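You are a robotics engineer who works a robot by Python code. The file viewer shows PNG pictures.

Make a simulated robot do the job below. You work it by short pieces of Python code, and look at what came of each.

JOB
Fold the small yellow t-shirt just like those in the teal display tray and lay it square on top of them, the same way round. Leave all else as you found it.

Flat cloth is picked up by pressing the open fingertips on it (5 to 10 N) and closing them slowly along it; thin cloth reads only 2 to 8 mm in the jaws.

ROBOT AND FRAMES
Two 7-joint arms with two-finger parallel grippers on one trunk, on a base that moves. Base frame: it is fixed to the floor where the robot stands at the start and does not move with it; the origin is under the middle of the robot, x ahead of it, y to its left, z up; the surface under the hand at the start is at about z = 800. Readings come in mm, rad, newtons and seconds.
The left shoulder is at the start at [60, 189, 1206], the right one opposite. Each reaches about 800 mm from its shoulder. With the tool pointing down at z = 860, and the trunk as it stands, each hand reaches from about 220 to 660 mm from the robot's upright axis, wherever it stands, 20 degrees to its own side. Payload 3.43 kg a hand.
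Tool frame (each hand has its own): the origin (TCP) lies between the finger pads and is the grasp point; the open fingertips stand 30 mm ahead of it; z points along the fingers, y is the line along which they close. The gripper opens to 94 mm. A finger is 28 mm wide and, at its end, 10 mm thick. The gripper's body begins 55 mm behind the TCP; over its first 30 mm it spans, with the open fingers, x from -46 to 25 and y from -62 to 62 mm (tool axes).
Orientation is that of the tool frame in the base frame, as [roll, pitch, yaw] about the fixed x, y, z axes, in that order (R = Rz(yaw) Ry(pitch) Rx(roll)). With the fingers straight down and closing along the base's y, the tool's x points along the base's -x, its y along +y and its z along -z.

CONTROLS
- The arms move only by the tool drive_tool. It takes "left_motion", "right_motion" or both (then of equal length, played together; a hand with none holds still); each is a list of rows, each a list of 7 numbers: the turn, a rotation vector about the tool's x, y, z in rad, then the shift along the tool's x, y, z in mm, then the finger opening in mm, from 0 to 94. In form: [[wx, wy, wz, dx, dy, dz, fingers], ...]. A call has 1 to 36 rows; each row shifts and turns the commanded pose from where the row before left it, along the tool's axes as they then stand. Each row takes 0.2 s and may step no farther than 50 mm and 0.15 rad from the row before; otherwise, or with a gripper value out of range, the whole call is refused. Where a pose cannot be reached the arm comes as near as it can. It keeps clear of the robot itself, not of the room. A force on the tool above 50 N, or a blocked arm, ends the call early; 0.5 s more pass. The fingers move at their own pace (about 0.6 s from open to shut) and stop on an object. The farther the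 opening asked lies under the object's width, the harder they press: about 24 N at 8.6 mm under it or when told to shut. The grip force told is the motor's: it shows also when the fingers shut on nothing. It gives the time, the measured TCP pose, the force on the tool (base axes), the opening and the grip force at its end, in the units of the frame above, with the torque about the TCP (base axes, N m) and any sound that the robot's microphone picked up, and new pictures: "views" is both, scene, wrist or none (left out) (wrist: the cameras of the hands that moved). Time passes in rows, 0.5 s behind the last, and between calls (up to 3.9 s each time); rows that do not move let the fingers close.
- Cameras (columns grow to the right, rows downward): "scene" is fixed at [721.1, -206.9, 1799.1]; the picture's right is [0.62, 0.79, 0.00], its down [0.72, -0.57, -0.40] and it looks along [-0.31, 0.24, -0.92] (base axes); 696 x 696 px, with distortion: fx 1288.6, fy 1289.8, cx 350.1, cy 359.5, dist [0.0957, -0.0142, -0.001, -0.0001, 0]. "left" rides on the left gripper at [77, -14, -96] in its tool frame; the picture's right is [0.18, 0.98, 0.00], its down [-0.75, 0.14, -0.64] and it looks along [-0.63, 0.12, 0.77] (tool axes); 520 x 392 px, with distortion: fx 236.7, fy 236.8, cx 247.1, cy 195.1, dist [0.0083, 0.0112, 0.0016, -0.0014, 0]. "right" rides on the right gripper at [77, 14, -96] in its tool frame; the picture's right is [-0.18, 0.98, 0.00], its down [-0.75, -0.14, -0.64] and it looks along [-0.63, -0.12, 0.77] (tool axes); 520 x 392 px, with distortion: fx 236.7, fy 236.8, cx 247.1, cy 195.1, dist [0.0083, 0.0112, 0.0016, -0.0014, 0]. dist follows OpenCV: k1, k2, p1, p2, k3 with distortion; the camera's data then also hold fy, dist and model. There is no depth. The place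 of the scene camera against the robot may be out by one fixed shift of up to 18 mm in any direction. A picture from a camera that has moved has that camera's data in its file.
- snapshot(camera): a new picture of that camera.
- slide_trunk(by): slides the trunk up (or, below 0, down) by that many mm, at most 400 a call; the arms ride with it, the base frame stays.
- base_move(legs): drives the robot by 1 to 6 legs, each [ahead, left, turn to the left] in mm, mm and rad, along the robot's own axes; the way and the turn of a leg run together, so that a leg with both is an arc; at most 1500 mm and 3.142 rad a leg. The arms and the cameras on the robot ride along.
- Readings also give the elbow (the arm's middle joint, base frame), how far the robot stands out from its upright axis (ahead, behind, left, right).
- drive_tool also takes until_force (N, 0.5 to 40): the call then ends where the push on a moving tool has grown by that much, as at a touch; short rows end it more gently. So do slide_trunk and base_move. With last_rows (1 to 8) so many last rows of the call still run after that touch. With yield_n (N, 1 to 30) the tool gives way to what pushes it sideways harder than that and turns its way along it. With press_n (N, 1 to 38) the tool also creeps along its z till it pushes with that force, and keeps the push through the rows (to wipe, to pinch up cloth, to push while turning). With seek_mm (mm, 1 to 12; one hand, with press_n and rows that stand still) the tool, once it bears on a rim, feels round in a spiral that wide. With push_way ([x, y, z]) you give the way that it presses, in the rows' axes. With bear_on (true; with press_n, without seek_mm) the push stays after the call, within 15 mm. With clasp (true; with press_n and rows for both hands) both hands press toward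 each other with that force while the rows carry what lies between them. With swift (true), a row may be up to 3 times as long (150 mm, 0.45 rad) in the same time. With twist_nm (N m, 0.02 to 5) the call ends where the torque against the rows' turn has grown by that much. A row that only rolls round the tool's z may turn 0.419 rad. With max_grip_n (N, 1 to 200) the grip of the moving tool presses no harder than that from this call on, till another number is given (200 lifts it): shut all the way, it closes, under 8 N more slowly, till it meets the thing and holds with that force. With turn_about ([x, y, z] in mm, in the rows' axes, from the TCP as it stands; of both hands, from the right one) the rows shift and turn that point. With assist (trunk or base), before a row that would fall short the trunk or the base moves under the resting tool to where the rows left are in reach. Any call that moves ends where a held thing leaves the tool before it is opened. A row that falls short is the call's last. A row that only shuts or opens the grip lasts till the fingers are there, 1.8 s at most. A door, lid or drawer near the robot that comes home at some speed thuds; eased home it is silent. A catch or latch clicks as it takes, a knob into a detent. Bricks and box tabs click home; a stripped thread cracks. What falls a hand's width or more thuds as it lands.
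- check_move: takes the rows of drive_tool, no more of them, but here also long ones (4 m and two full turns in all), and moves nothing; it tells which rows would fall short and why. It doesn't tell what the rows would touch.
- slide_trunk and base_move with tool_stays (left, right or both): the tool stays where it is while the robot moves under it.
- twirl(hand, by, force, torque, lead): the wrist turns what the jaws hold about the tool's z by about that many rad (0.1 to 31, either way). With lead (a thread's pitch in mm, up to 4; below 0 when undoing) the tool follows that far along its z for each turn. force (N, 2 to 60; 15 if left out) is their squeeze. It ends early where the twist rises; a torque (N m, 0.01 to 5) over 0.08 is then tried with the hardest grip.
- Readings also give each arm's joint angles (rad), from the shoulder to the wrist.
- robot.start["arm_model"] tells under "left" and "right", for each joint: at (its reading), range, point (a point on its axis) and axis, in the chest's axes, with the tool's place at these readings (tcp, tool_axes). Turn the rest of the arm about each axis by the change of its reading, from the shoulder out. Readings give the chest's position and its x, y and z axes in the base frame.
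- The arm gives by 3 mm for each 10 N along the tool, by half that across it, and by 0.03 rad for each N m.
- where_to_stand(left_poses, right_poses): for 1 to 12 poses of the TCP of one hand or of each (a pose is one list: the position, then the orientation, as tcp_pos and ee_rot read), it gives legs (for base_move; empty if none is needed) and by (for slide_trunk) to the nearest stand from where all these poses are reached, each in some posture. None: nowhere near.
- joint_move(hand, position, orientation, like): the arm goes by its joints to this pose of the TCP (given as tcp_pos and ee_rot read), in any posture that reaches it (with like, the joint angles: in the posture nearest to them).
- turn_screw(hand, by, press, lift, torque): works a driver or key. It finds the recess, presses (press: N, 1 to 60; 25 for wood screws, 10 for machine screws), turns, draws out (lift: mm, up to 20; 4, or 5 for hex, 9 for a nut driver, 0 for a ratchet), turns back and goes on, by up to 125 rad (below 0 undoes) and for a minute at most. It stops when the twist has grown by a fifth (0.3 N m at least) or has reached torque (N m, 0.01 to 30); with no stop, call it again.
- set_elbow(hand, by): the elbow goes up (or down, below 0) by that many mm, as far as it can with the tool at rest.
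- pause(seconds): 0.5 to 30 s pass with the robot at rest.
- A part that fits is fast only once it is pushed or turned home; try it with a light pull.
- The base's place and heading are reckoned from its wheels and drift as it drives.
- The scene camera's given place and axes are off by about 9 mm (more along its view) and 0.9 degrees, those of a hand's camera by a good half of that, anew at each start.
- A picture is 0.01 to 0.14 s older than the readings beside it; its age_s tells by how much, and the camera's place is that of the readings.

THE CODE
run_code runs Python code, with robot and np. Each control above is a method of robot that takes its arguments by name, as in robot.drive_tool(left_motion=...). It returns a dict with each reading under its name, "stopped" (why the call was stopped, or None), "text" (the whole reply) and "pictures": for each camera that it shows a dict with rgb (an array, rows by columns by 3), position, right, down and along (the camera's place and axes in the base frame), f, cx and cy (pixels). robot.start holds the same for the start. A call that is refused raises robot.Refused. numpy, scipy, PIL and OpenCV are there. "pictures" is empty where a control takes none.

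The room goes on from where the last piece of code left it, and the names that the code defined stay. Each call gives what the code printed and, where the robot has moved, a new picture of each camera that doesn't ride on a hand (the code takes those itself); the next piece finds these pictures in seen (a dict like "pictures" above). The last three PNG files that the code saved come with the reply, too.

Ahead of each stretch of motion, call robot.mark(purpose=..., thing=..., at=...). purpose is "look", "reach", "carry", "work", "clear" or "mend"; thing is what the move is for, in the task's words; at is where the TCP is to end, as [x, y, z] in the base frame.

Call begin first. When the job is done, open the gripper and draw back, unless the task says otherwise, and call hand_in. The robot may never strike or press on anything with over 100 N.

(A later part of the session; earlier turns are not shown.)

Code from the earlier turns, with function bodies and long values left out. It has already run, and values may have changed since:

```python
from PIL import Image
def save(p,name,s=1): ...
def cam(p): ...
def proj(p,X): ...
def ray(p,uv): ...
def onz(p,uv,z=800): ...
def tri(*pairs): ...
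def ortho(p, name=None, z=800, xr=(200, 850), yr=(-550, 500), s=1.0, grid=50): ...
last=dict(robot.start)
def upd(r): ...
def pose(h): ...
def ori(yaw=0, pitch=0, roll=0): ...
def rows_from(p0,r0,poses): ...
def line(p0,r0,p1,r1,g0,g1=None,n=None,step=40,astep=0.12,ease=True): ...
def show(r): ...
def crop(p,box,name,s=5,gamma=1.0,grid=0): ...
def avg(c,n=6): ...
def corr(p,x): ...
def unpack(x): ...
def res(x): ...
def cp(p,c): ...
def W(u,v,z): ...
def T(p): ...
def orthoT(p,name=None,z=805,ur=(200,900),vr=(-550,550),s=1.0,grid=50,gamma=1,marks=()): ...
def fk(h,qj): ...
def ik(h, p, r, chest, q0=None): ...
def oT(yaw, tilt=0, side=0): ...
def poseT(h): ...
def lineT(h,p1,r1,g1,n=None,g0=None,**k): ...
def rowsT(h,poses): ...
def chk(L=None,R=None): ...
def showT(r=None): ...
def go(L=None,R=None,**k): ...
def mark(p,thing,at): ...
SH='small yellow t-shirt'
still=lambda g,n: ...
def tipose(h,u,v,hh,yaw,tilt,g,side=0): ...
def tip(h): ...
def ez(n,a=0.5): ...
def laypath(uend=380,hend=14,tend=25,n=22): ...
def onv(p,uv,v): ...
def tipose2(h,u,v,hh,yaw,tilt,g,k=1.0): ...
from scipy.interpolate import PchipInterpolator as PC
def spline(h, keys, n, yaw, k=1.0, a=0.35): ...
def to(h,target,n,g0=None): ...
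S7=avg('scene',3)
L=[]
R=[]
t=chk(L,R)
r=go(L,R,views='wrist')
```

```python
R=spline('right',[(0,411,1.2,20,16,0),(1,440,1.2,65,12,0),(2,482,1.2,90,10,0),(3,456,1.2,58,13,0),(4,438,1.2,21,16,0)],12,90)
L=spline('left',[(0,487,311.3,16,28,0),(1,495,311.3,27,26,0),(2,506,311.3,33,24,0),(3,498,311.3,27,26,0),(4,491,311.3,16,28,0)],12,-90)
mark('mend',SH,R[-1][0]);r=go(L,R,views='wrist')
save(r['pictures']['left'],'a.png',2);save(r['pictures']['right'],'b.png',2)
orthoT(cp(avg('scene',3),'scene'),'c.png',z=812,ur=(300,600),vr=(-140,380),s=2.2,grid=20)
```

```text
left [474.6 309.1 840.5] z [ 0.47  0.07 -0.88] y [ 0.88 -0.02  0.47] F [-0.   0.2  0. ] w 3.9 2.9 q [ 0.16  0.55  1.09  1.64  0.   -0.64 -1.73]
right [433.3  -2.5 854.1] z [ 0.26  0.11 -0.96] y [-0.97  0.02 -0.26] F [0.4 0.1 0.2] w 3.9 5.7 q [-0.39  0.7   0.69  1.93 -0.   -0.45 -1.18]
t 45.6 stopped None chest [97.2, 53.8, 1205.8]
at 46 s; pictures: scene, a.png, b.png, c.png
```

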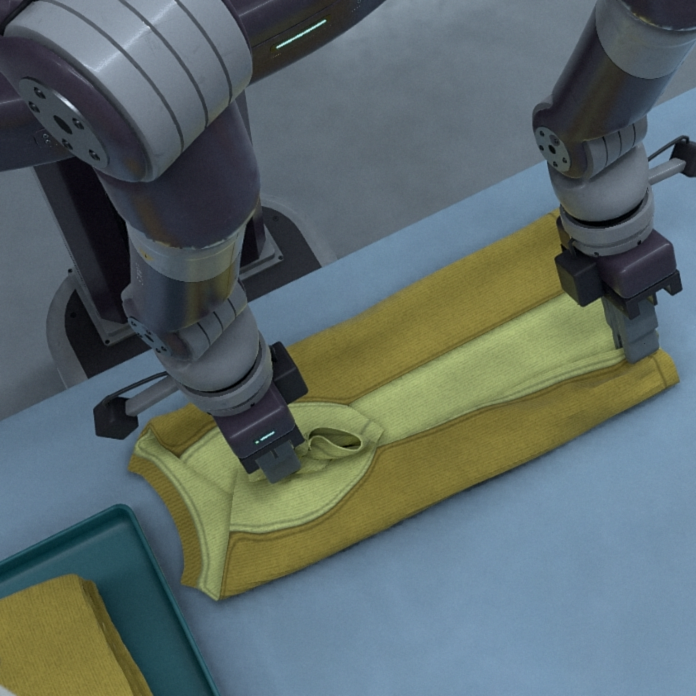

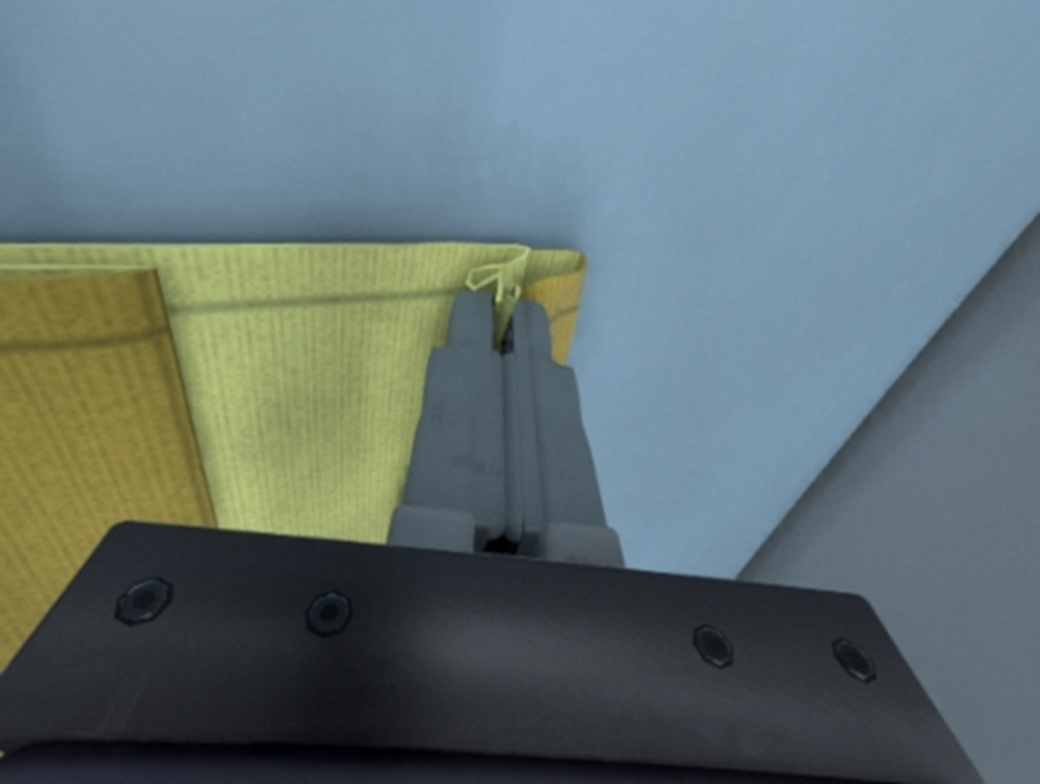

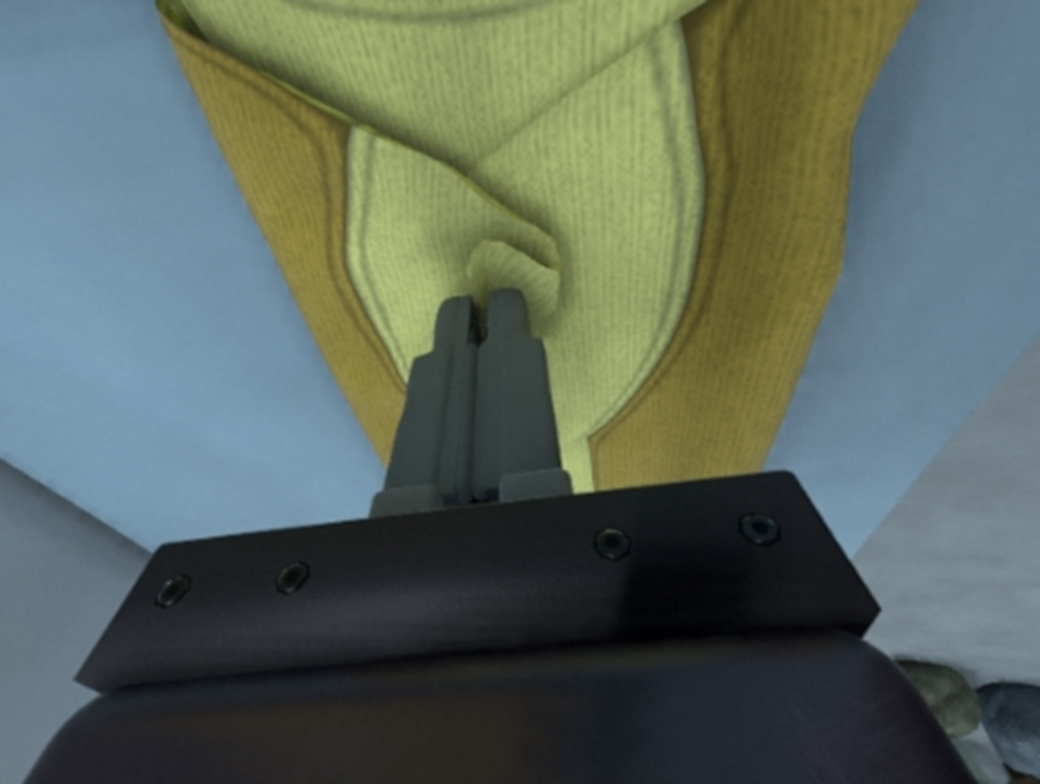

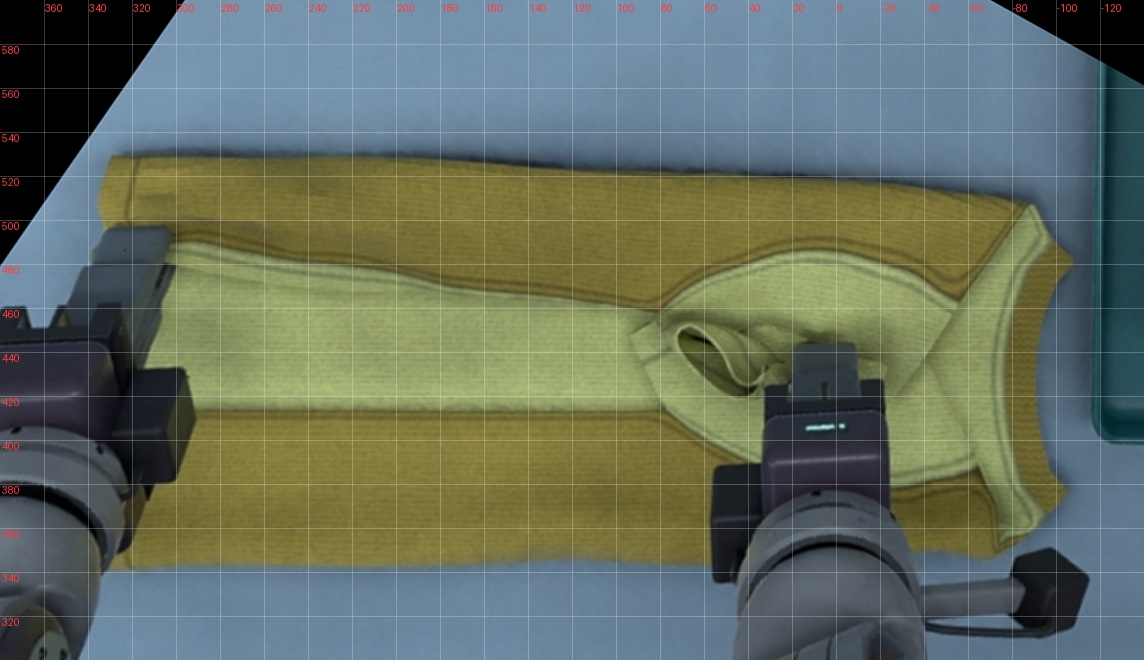

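```python
R=spline('right',[(0,438,1.2,21,16,0),(1,460,-14,50,14,0),(2,470,-24,52,14,0),(3,446,-13,21,16,0)],9,90)
L=spline('left',[(0,491,311.3,16,28,0),(1,489,311.3,17,28,0),(2,487,311.3,17,28,0),(3,484,311.3,16,28,0)],9,-90)
mark('mend',SH,R[-1][0]);r=go(L,R,views='wrist')
save(r['pictures']['right'],'b.png',2)
orthoT(cp(avg('scene',3),'scene'),'c.png',z=812,ur=(300,600),vr=(-140,380),s=2.2,grid=20)
```

```text
left [465.9 309.5 841.1] z [ 0.46  0.07 -0.88] y [ 0.89 -0.02  0.46] F [-0.1 -0.2  0. ] w 3.9 3.0 q [ 0.17  0.54  1.1   1.66 -0.   -0.66 -1.73]
right [441.3 -15.6 854.7] z [ 0.26  0.09 -0.96] y [-0.97  0.01 -0.26] F [0.1 0.3 0.4] w 3.9 4.8 q [-0.34  0.69  0.68  1.92 -0.01 -0.43 -1.23]
t 48.3 stopped None chest [97.0, 53.8, 1205.8]
at 49 s; pictures: scene, b.png, c.png
```

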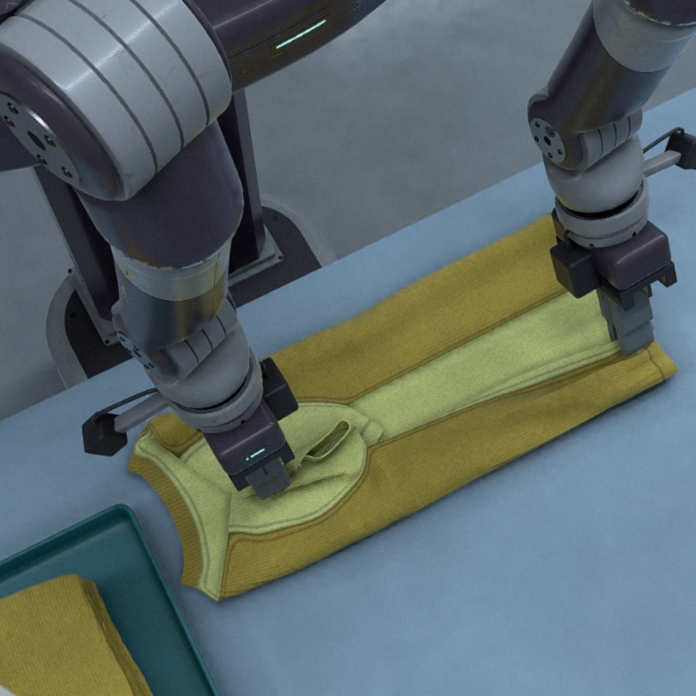

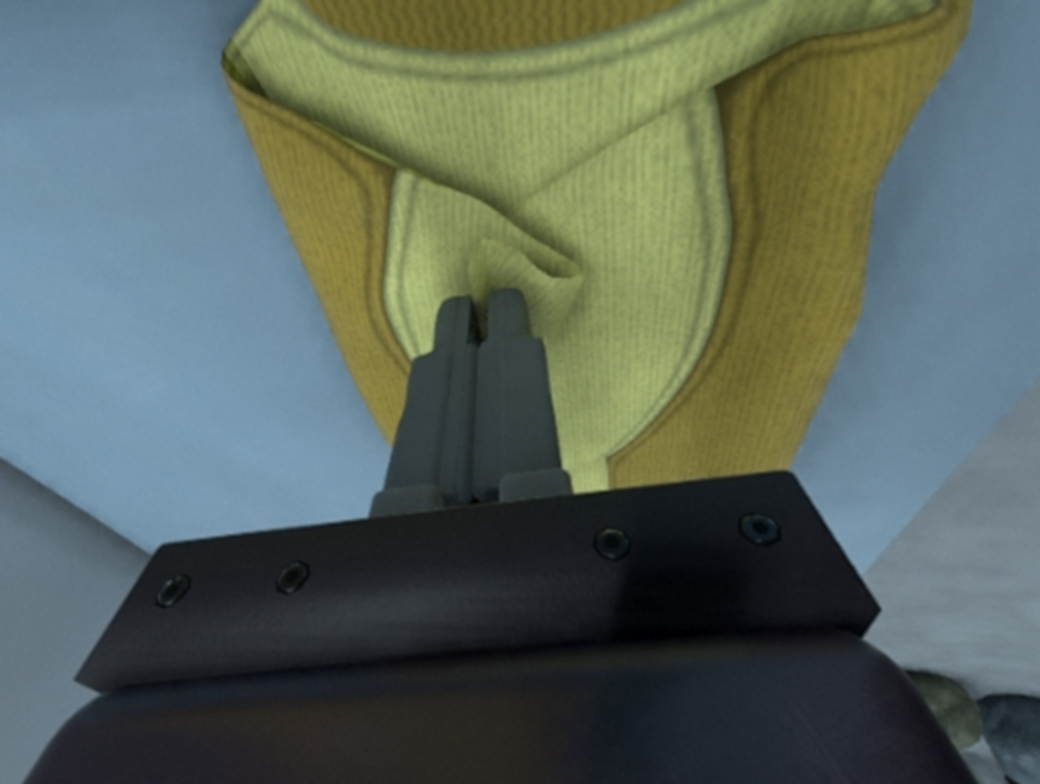

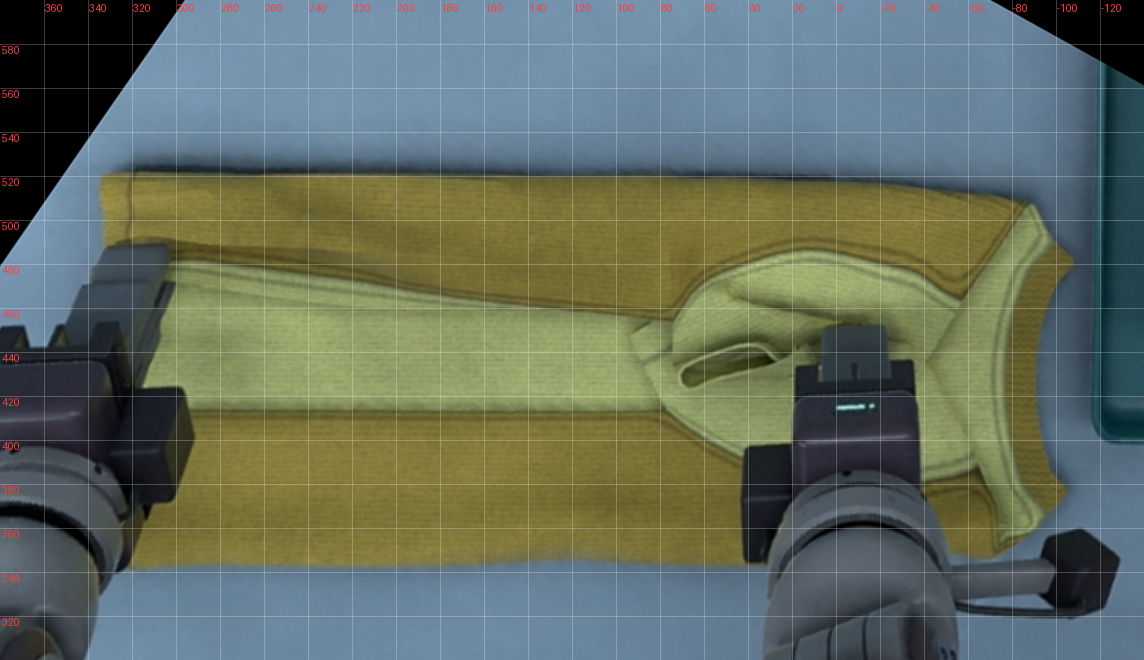

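```python
R=spline('right',[(0,446,-13,21,16,0),(1,433,-2,21,16,0),(2,412,0,21,14,36),(3,385,4,24,10,40),(4,385,20,60,4,44),(5,420,70,105,0,50)],14,90)
L=spline('left',[(0,484,311.3,16,28,0),(1,483,311.3,16,28,0),(2,464,311.3,18,24,36),(3,448,311.3,22,18,40),(4,425,312,60,8,44),(5,400,300,105,0,50)],14,-90)
t=chk(L,R)
if 'every row' in t:
    mark('clear',SH,R[-1][0]);r=go(L,R,views='wrist')
    save(r['pictures']['left'],'a.png',2);save(r['pictures']['right'],'b.png',2)
    orthoT(cp(avg('scene',3),'scene'),'c.png',z=812,ur=(300,600),vr=(-140,380),s=2.2,grid=20)
```

```text
left_motion 14 max step 19.6 0.074
right_motion 14 max step 26.0 0.045
every row is in reach
left [396.7 299.9 933.3] z [ 0. -0. -1.] y [1. 0. 0.] F [0.  0.4 0.2] w 49.9 0.1 q [ 0.18  0.26  0.84  1.96  0.05  0.07 -1.79]
right [423.6  70.5 940.6] z [ 0.01 -0.   -1.  ] y [-1.    0.01 -0.01] F [ 0.2  0.3 -0.4] w 50.1 0.0 q [-0.61  0.53  0.51  1.85 -0.01  0.25 -0.95]
t 51.9 stopped None chest [96.8, 54.0, 1211.6]
at 52 s; pictures: scene, a.png, b.png, c.png
```

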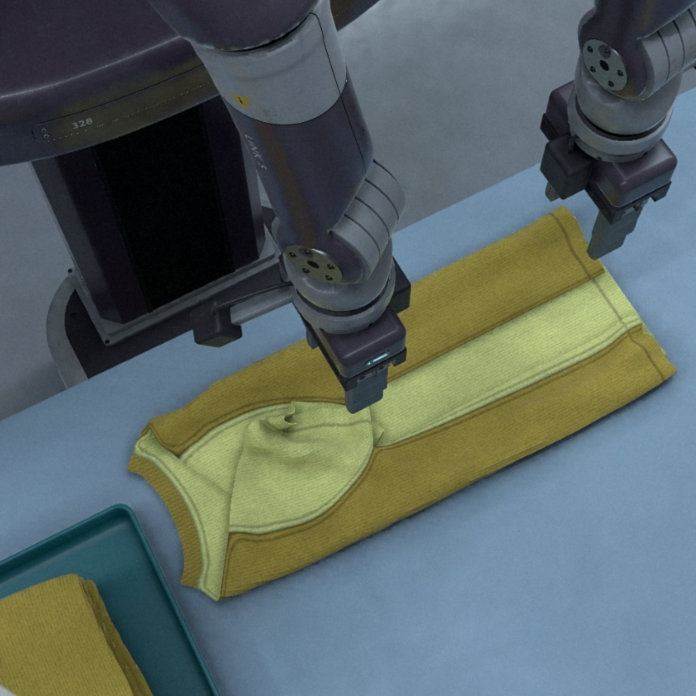

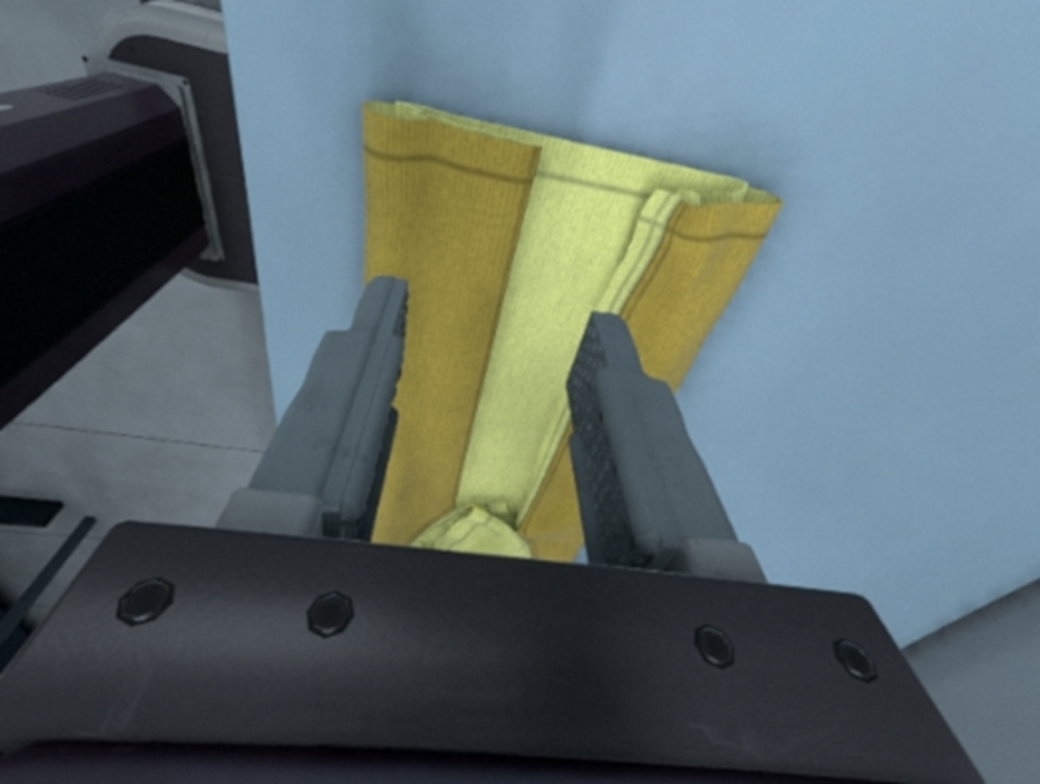

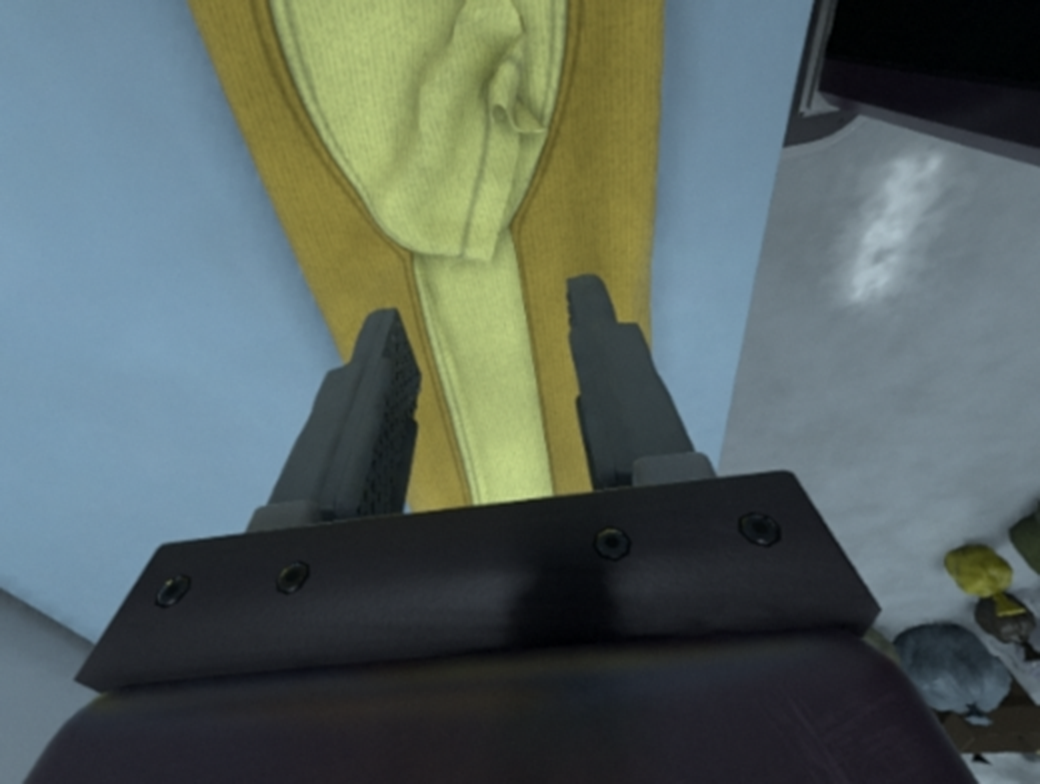

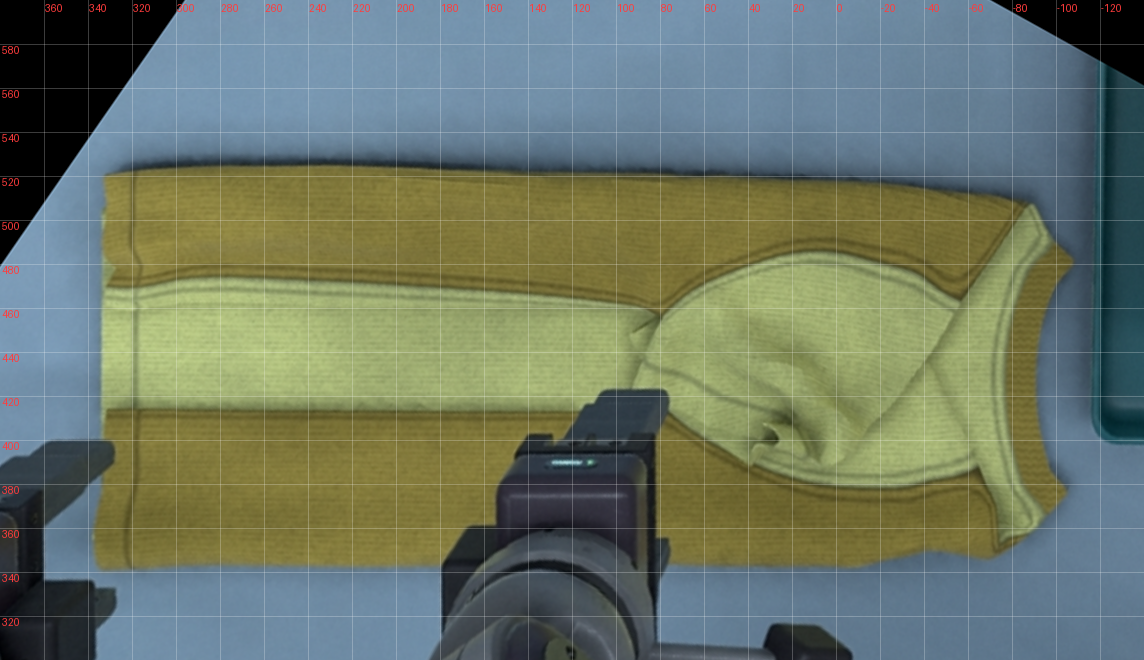

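```python
S8=avg('scene',5);L8=avg('left',5);R8=avg('right',5)
crop(S8,(115,360,400,610),'a.png',4,1.3);crop(R8,(170,0,330,140),'b.png',6,1.3);crop(L8,(170,35,400,150),'c.png',5,1.1)
```

```text
at 52 s; pictures: a.png, b.png, c.png
```

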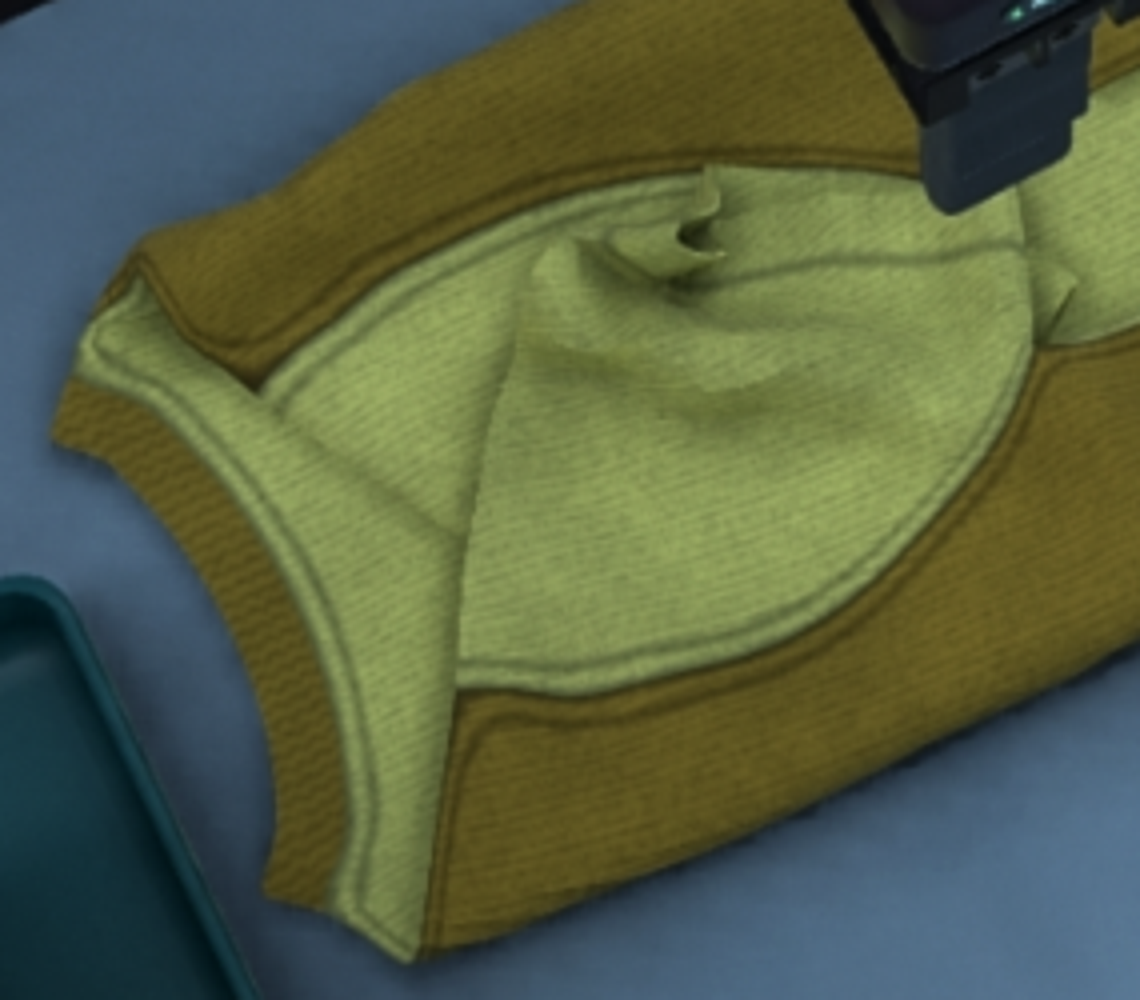

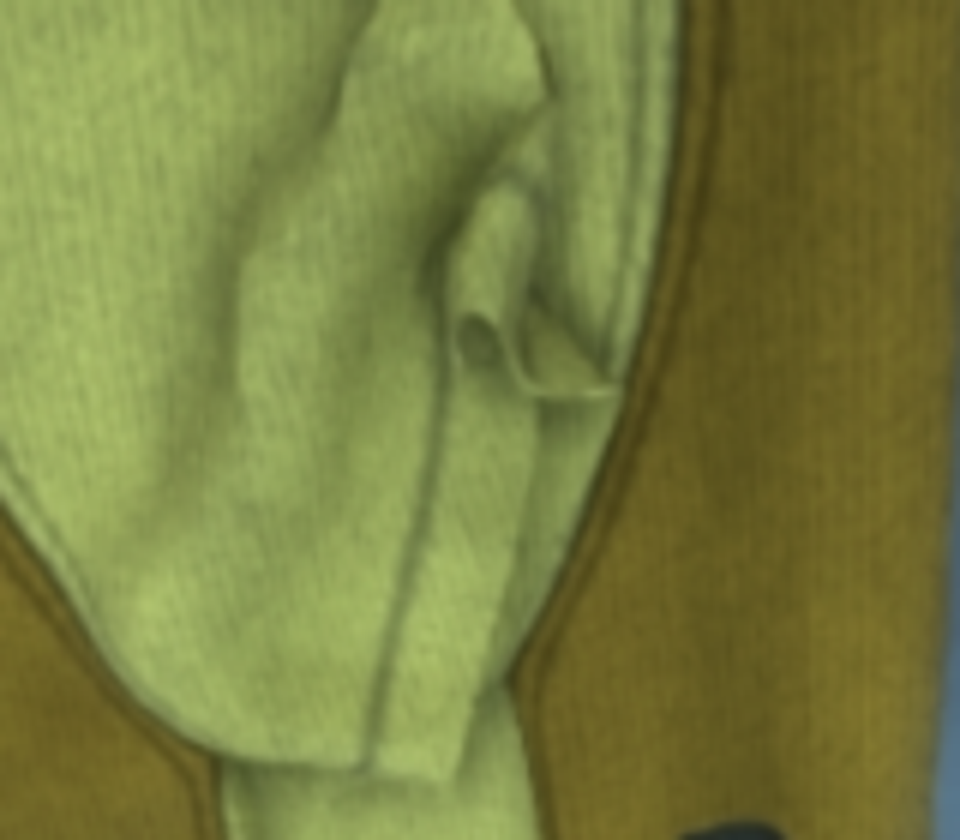

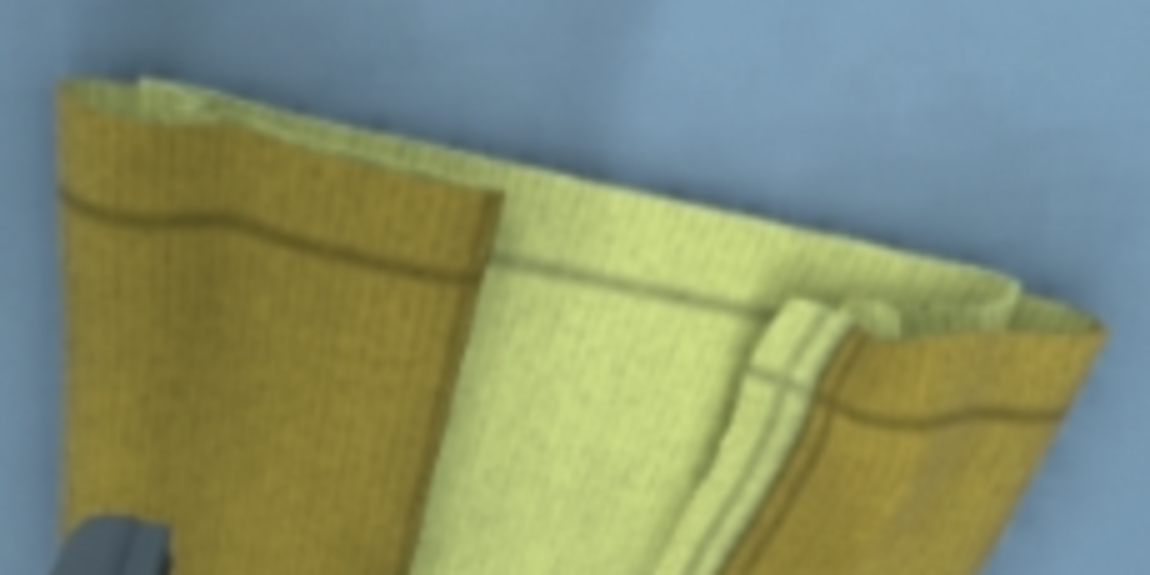

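```python
def multi(h,targets,ns,g0=None):
    p,r=poseT(h);g=last[h+'_grip_width'] if g0 is None else g0;out=[]
    for (q,s,gg),n in zip(targets,ns):
        out+=line(p,r,q,s,g,gg,n=n,ease=False);p,r,g=q,s,gg
    return out
ns=[10,2,4,6,4]
Lt=[tipose('left',366,303,60,0,0,38),tipose('left',366,303,0,0,0,38),tipose('left',366,220,90,0,0,0),tipose('left',366,20,90,0,0,0),tipose('left',366,-62,25,0,0,0)]
Rt=[tipose('right',496,303,60,179.9,0,38),tipose('right',496,303,0,179.9,0,38),tipose('right',496,220,90,179.9,0,0),tipose('right',496,20,90,179.9,0,0),tipose('right',496,-62,25,179.9,0,0)]
L=multi('left',Lt,ns);R=multi('right',Rt,ns);t=chk(L,R)
ch=T(last['chest position'])
def segd(A,B):
    f=lambda P:np.concatenate([np.linspace(P[i],P[i+1],15) for i in range(len(P)-1)])
    a,b=f(A),f(B);D=np.linalg.norm(a[:,None]-b[None],axis=2);i,j=np.unravel_index(D.argmin(),D.shape);return D.min().round(),a[i].round(),b[j].round()
ql=last['left_joint angles'];qr=last['right_joint angles']
for (pl,rl,_),(pr,rr,_) in list(zip(L,R))[1::2]:
    ql,e1=ik('left',pl,rl,ch,ql);qr,e2=ik('right',pr,rr,ch,qr)
    A=np.vstack([fk('left',ql)[2][1:],fk('left',ql)[0]])+ch;B=np.vstack([fk('right',qr)[2][1:],fk('right',qr)[0]])+ch
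    print(pl.round(),round(e1),round(e2),ql.round(2),qr.round(2),segd(A,B))
```

```text
left_motion 26 max step 33.3 0.157
right_motion 26 max step 33.3 0.157
every row is in reach
[390. 301. 924.] 0 0 [ 0.17  0.33  0.8   1.99  0.19  0.02 -1.62] [-0.68  0.65  0.45  1.7  -0.    0.34 -1.2 ] (np.float64(190.0), array([390., 301., 934.]), array([439., 117., 931.]))
[383. 301. 915.] 0 0 [ 0.18  0.29  0.91  1.94  0.35  0.01 -1.47] [-0.74  0.78  0.38  1.54 -0.    0.44 -1.45] (np.float64(155.0), array([383., 301., 925.]), array([454., 163., 922.]))
[376. 302. 906.] 0 0 [ 0.19  0.24  1.02  1.88  0.5   0.   -1.32] [-0.79  0.93  0.3   1.35  0.    0.56 -1.72] (np.float64(130.0), array([376., 302., 916.]), array([469., 210., 913.]))
[369. 302. 898.] 0 0 [ 0.2   0.2   1.12  1.82  0.65  0.   -1.16] [-0.84  1.11  0.2   1.13  0.    0.71 -1.99] (np.float64(116.0), array([ 369.,  302., 1155.]), array([ 455.,  225., 1159.]))
[362. 303. 889.] 0 0 [ 0.2   0.16  1.22  1.76  0.81 -0.   -1.01] [-0.87  1.35  0.06  0.83  0.    0.91 -2.27] (np.float64(105.0), array([ 363.,  303., 1172.]), array([ 439.,  232., 1172.]))
[362. 303. 829.] 0 0 [ 0.2   0.39  1.29  1.55  0.   -0.1  -0.21] [-0.87  1.56  0.01  0.67  0.    0.91 -2.27] (np.float64(100.0), array([ 370.,  305., 1112.]), array([ 446.,  240., 1105.]))
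[362. 262. 874.] 0 0 [ 0.02  0.22  1.25  1.73 -0.   -0.05 -0.01] [-0.82  1.23  0.15  1.02  0.    0.74 -2.32] (np.float64(96.0), array([ 367.,  262., 1184.]), array([ 439.,  197., 1182.]))
[362. 220. 919.] 0 0 [-0.17  0.07  1.16  1.86  0.01  0.05  0.16] [-0.76  1.01  0.21  1.25  0.    0.67 -2.38] (np.float64(100.0), array([ 355.,  221., 1255.]), array([ 428.,  152., 1253.]))
[362. 153. 919.] 0 0 [-0.45  0.12  1.12  1.8   0.01  0.1   0.44] [-0.66  0.87  0.3   1.44  0.    0.53 -2.48] (np.float64(99.0), array([ 347.,  161., 1293.]), array([ 413.,   87., 1301.]))
[362.  87. 919.] 0 0 [-0.67  0.2   1.07  1.69  0.01  0.19  0.66] [-0.53  0.77  0.37  1.59  0.    0.42 -2.61] (np.float64(106.0), array([ 336.,  108., 1304.]), array([ 405.,   32., 1330.]))
[362.  20. 919.] 0 0 [-0.83  0.31  0.99  1.55  0.    0.29  0.83] [-0.38  0.7   0.42  1.7   0.    0.34 -2.76] (np.float64(120.0), array([ 326.,   59., 1300.]), array([ 344.,  -41., 1362.]))
[362. -21. 886.] 0 0 [-0.91  0.5   0.95  1.39  0.    0.31  0.9 ] [-0.27  0.75  0.46  1.69  0.    0.24 -2.87] (np.float64(117.0), array([ 325.,   27., 1271.]), array([ 338.,  -66., 1341.]))
[362. -62. 854.] 0 0 [-0.97  0.69  0.88  1.22  0.    0.36  0.97] [-0.16  0.83  0.49  1.65  0.    0.17 -2.98] (np.float64(120.0), array([ 319.,    2., 1246.]), array([ 329.,  -90., 1322.]))
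at 52 s; pictures: scene
```

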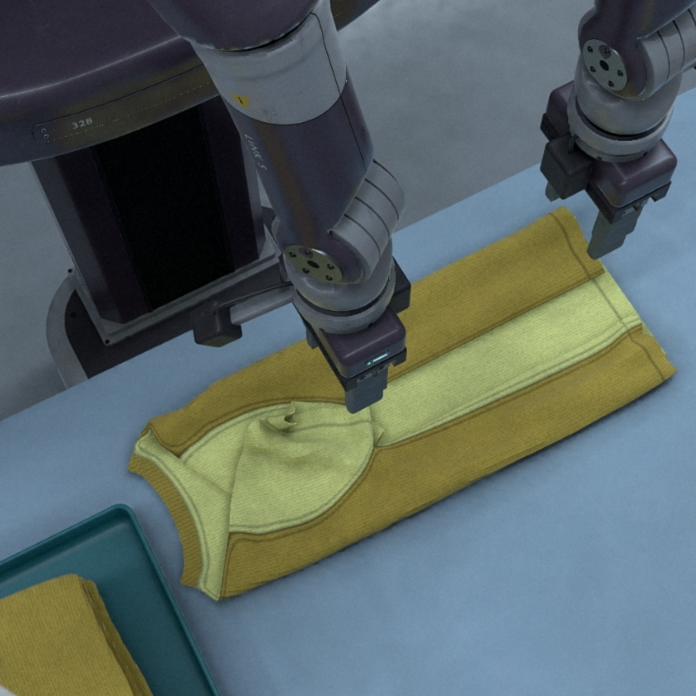

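```python
def spl(h,keys,n,a=0.35):
    # keys: (s,u,v,height,yaw,tilt,side,grip) of the fingertips
    K=np.array(keys,float);f=PC(K[:,0],K[:,1:]);out=[]
    for t in ez(n,a):
        u,v,hh,yw,tl,sd,g=f(K[0,0]+t*(K[-1,0]-K[0,0]));out.append(tipose(h,u,v,hh,yw,tl,g,sd))
    return out
L=spl('left',[(0,400,300,105,-90,0,0,50),(0.85,368,303,68,-6,0,0,40),(1,366,303,55,0,0,0,38)],15)
R=spl('right',[(0,420,70,105,90,0,0,50),(0.5,485,185,90,140,0,0,44),(0.85,496,275,68,174,0,0,40),(1,496,303,55,180,0,0,38)],15)
t=chk(L,R)
if 'every row' in t:
    mark('reach',SH,R[-1][0]);r=go(L,R)
    L9=avg('left',3);R9=avg('right',3)
    Image.fromarray(np.hstack([L9['rgb'],R9['rgb']])).resize((1560,588),Image.LANCZOS).save('a.png')
    A=orthoT(cp(L9,'left'),None,z=810,ur=(300,560),vr=(200,380),s=3,grid=20);B=orthoT(cp(R9,'right'),None,z=816,ur=(300,560),vr=(200,380),s=3,grid=20)
    Image.fromarray(np.hstack([A,B])).save('b.png')
```

```text
left_motion 15 max step 5.1 0.148
right_motion 15 max step 21.4 0.149
every row is in reach
left [362.9 303.  884.2] z [-0.01  0.   -1.  ] y [0. 1. 0.] F [-0.3 -0.   0.2] w 38.0 0.1 q [ 0.21  0.09  1.29  1.73 -0.07  0.05 -0.13]
right [497.2 303.  889.2] z [ 0.  0. -1.] y [ 0. -1. -0.] F [0.1 0.2 0. ] w 38.2 0.1 q [-0.88  1.36 -0.03  0.92  0.    0.88 -2.27]
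t 55.5 stopped None chest [96.8, 55.0, 1203.5]
at 56 s; pictures: scene, a.png, b.png
```

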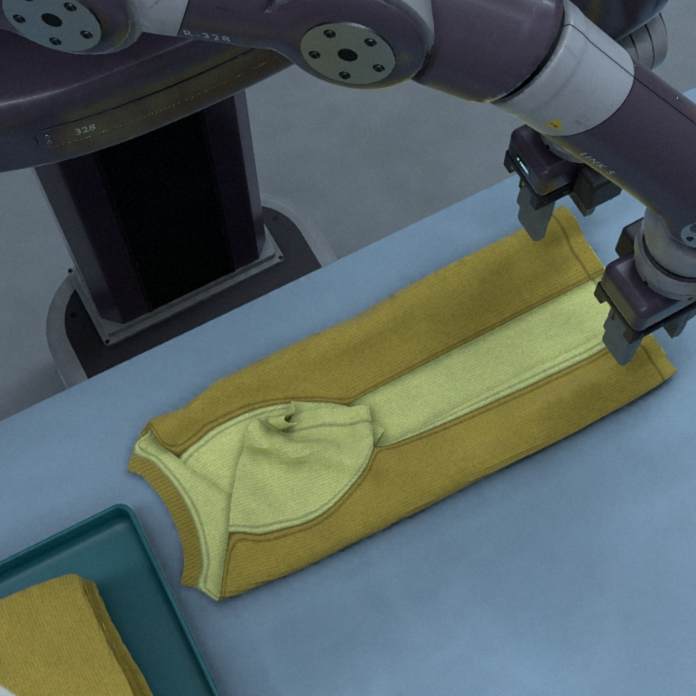

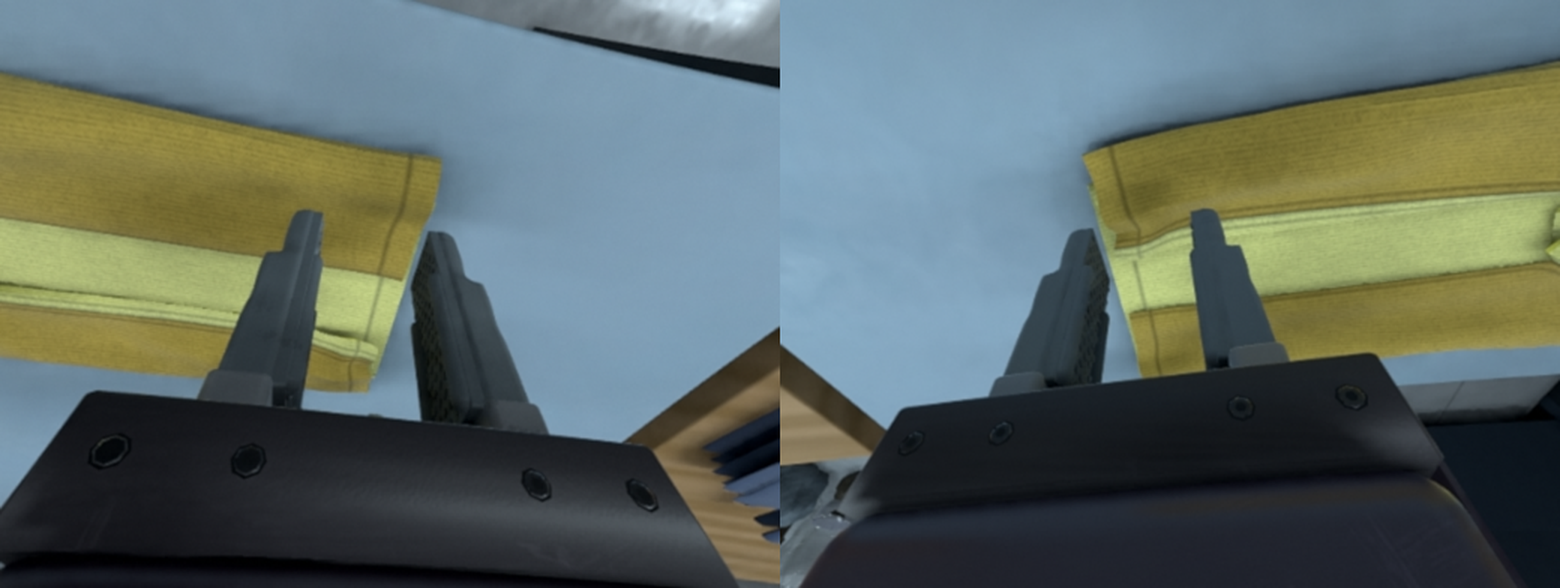

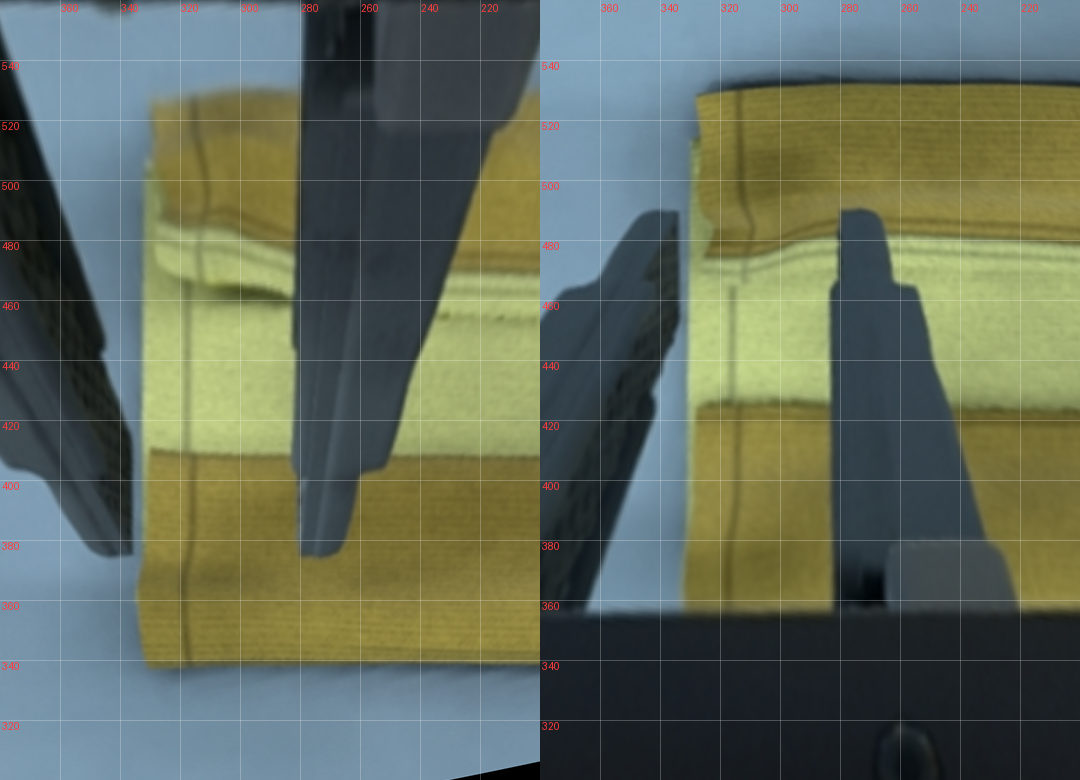

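```python
L=to('left',tipose('left',366,303,12,0,0,38),4);R=to('right',tipose('right',495,301,12,180,0,38),4)
go(L,R)
mark('work',SH,R[-1][0])
gs=[38,38,38,38,38,33,28,23,18,0,0,0]
cl=[[0,0,0,0,0,0,g] for g in gs]
r=upd(robot.drive_tool(left_motion=cl,right_motion=cl,press_n=7,views='wrist'));showT()
print(tip('left'),tip('right'))
crop(r['pictures']['left'],(150,80,350,230),'a.png',5);crop(r['pictures']['right'],(150,80,350,230),'b.png',5)
```

```text
left [362.  303.7 841. ] z [ 0. -0. -1.] y [-0.  1. -0.] F [-0.1 -0.   0.4] w 38.0 0.1 q [ 0.21  0.17  1.46  1.51 -0.11  0.   -0.09]
right [498.3 301.2 846.9] z [-0.  0. -1.] y [ 0. -1. -0.] F [-0.1  0.3  0.2] w 38.2 0.1 q [-0.88  1.49 -0.03  0.82  0.    0.87 -2.27]
t 56.8 stopped None chest [96.9, 55.1, 1203.5]
left [362.3 303.4 833.3] z [ 0.01  0.01 -1.  ] y [-0.    1.    0.01] F [ 0.5 -0.5  7. ] w 6.7 17.4 q [ 0.21  0.12  1.57  1.4  -0.15  0.04 -0.06]
right [498.8 301.8 837.7] z [-0.  0. -1.] y [ 0. -1. -0.] F [ 0.7 -0.8  7.5] w 3.5 24.4 q [-0.88  1.53 -0.04  0.77  0.    0.88 -2.27]
t 60.3 stopped None chest [96.1, 54.3, 1203.8]
[365.98030998 303.55498426   4.70119193] [495.8047509  301.81783825   3.00005305]
at 60 s; pictures: scene, a.png, b.png
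```

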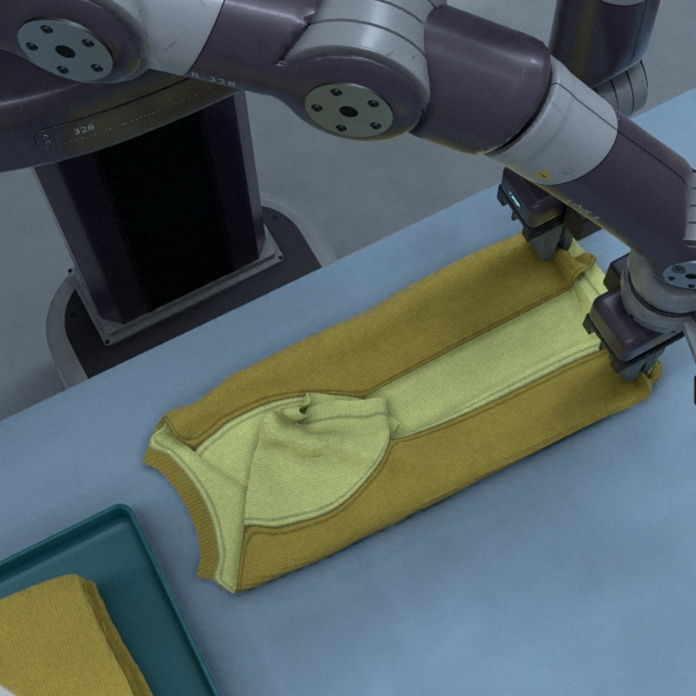

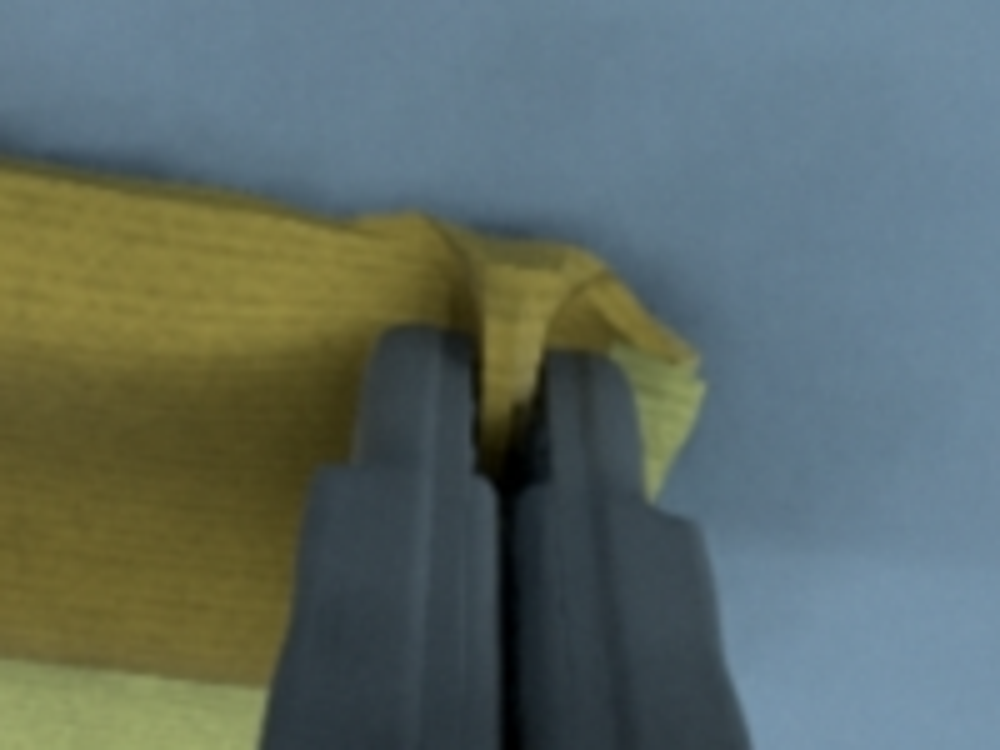

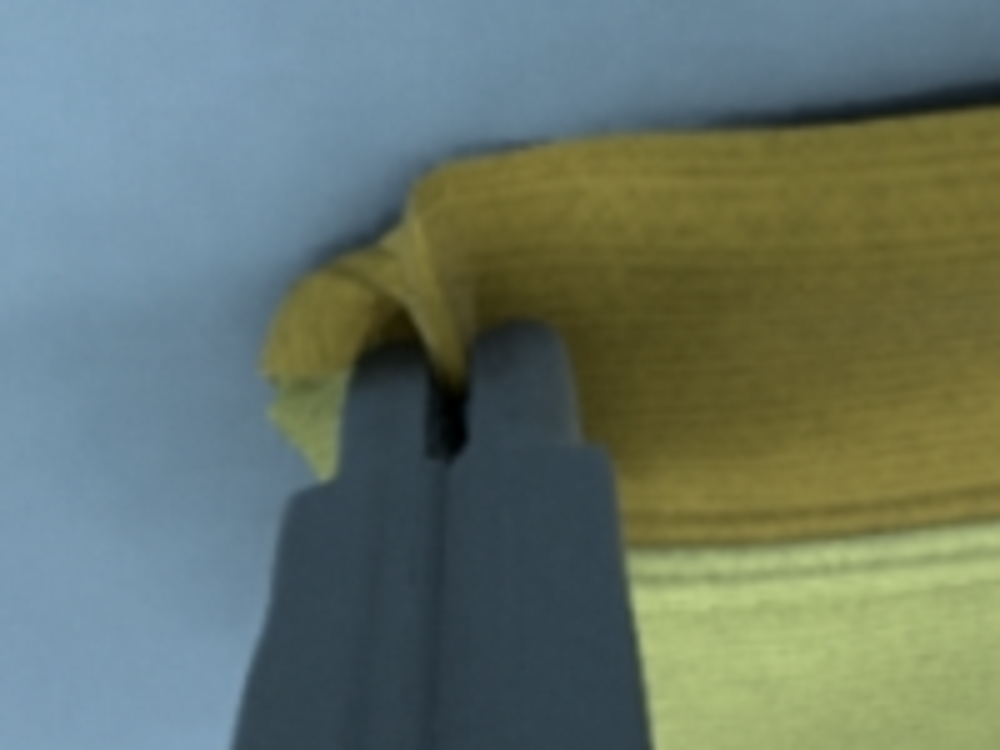

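```python
S10=avg('scene',5);L10=avg('left',3);R10=avg('right',3)
crop(S10,(490,190,696,430),'a.png',5,0.85)
A=orthoT(cp(L10,'left'),None,z=803,ur=(320,540),vr=(240,380),s=3.5,grid=20);B=orthoT(cp(R10,'right'),None,z=809,ur=(320,540),vr=(240,380),s=3.5,grid=20)
Image.fromarray(np.hstack([A,B])).save('b.png')
orthoT(cp(S10,'scene'),'c.png',z=808,ur=(300,600),vr=(-140,380),s=2.2,grid=20)
```

```text
at 60 s; pictures: a.png, b.png, c.png
```

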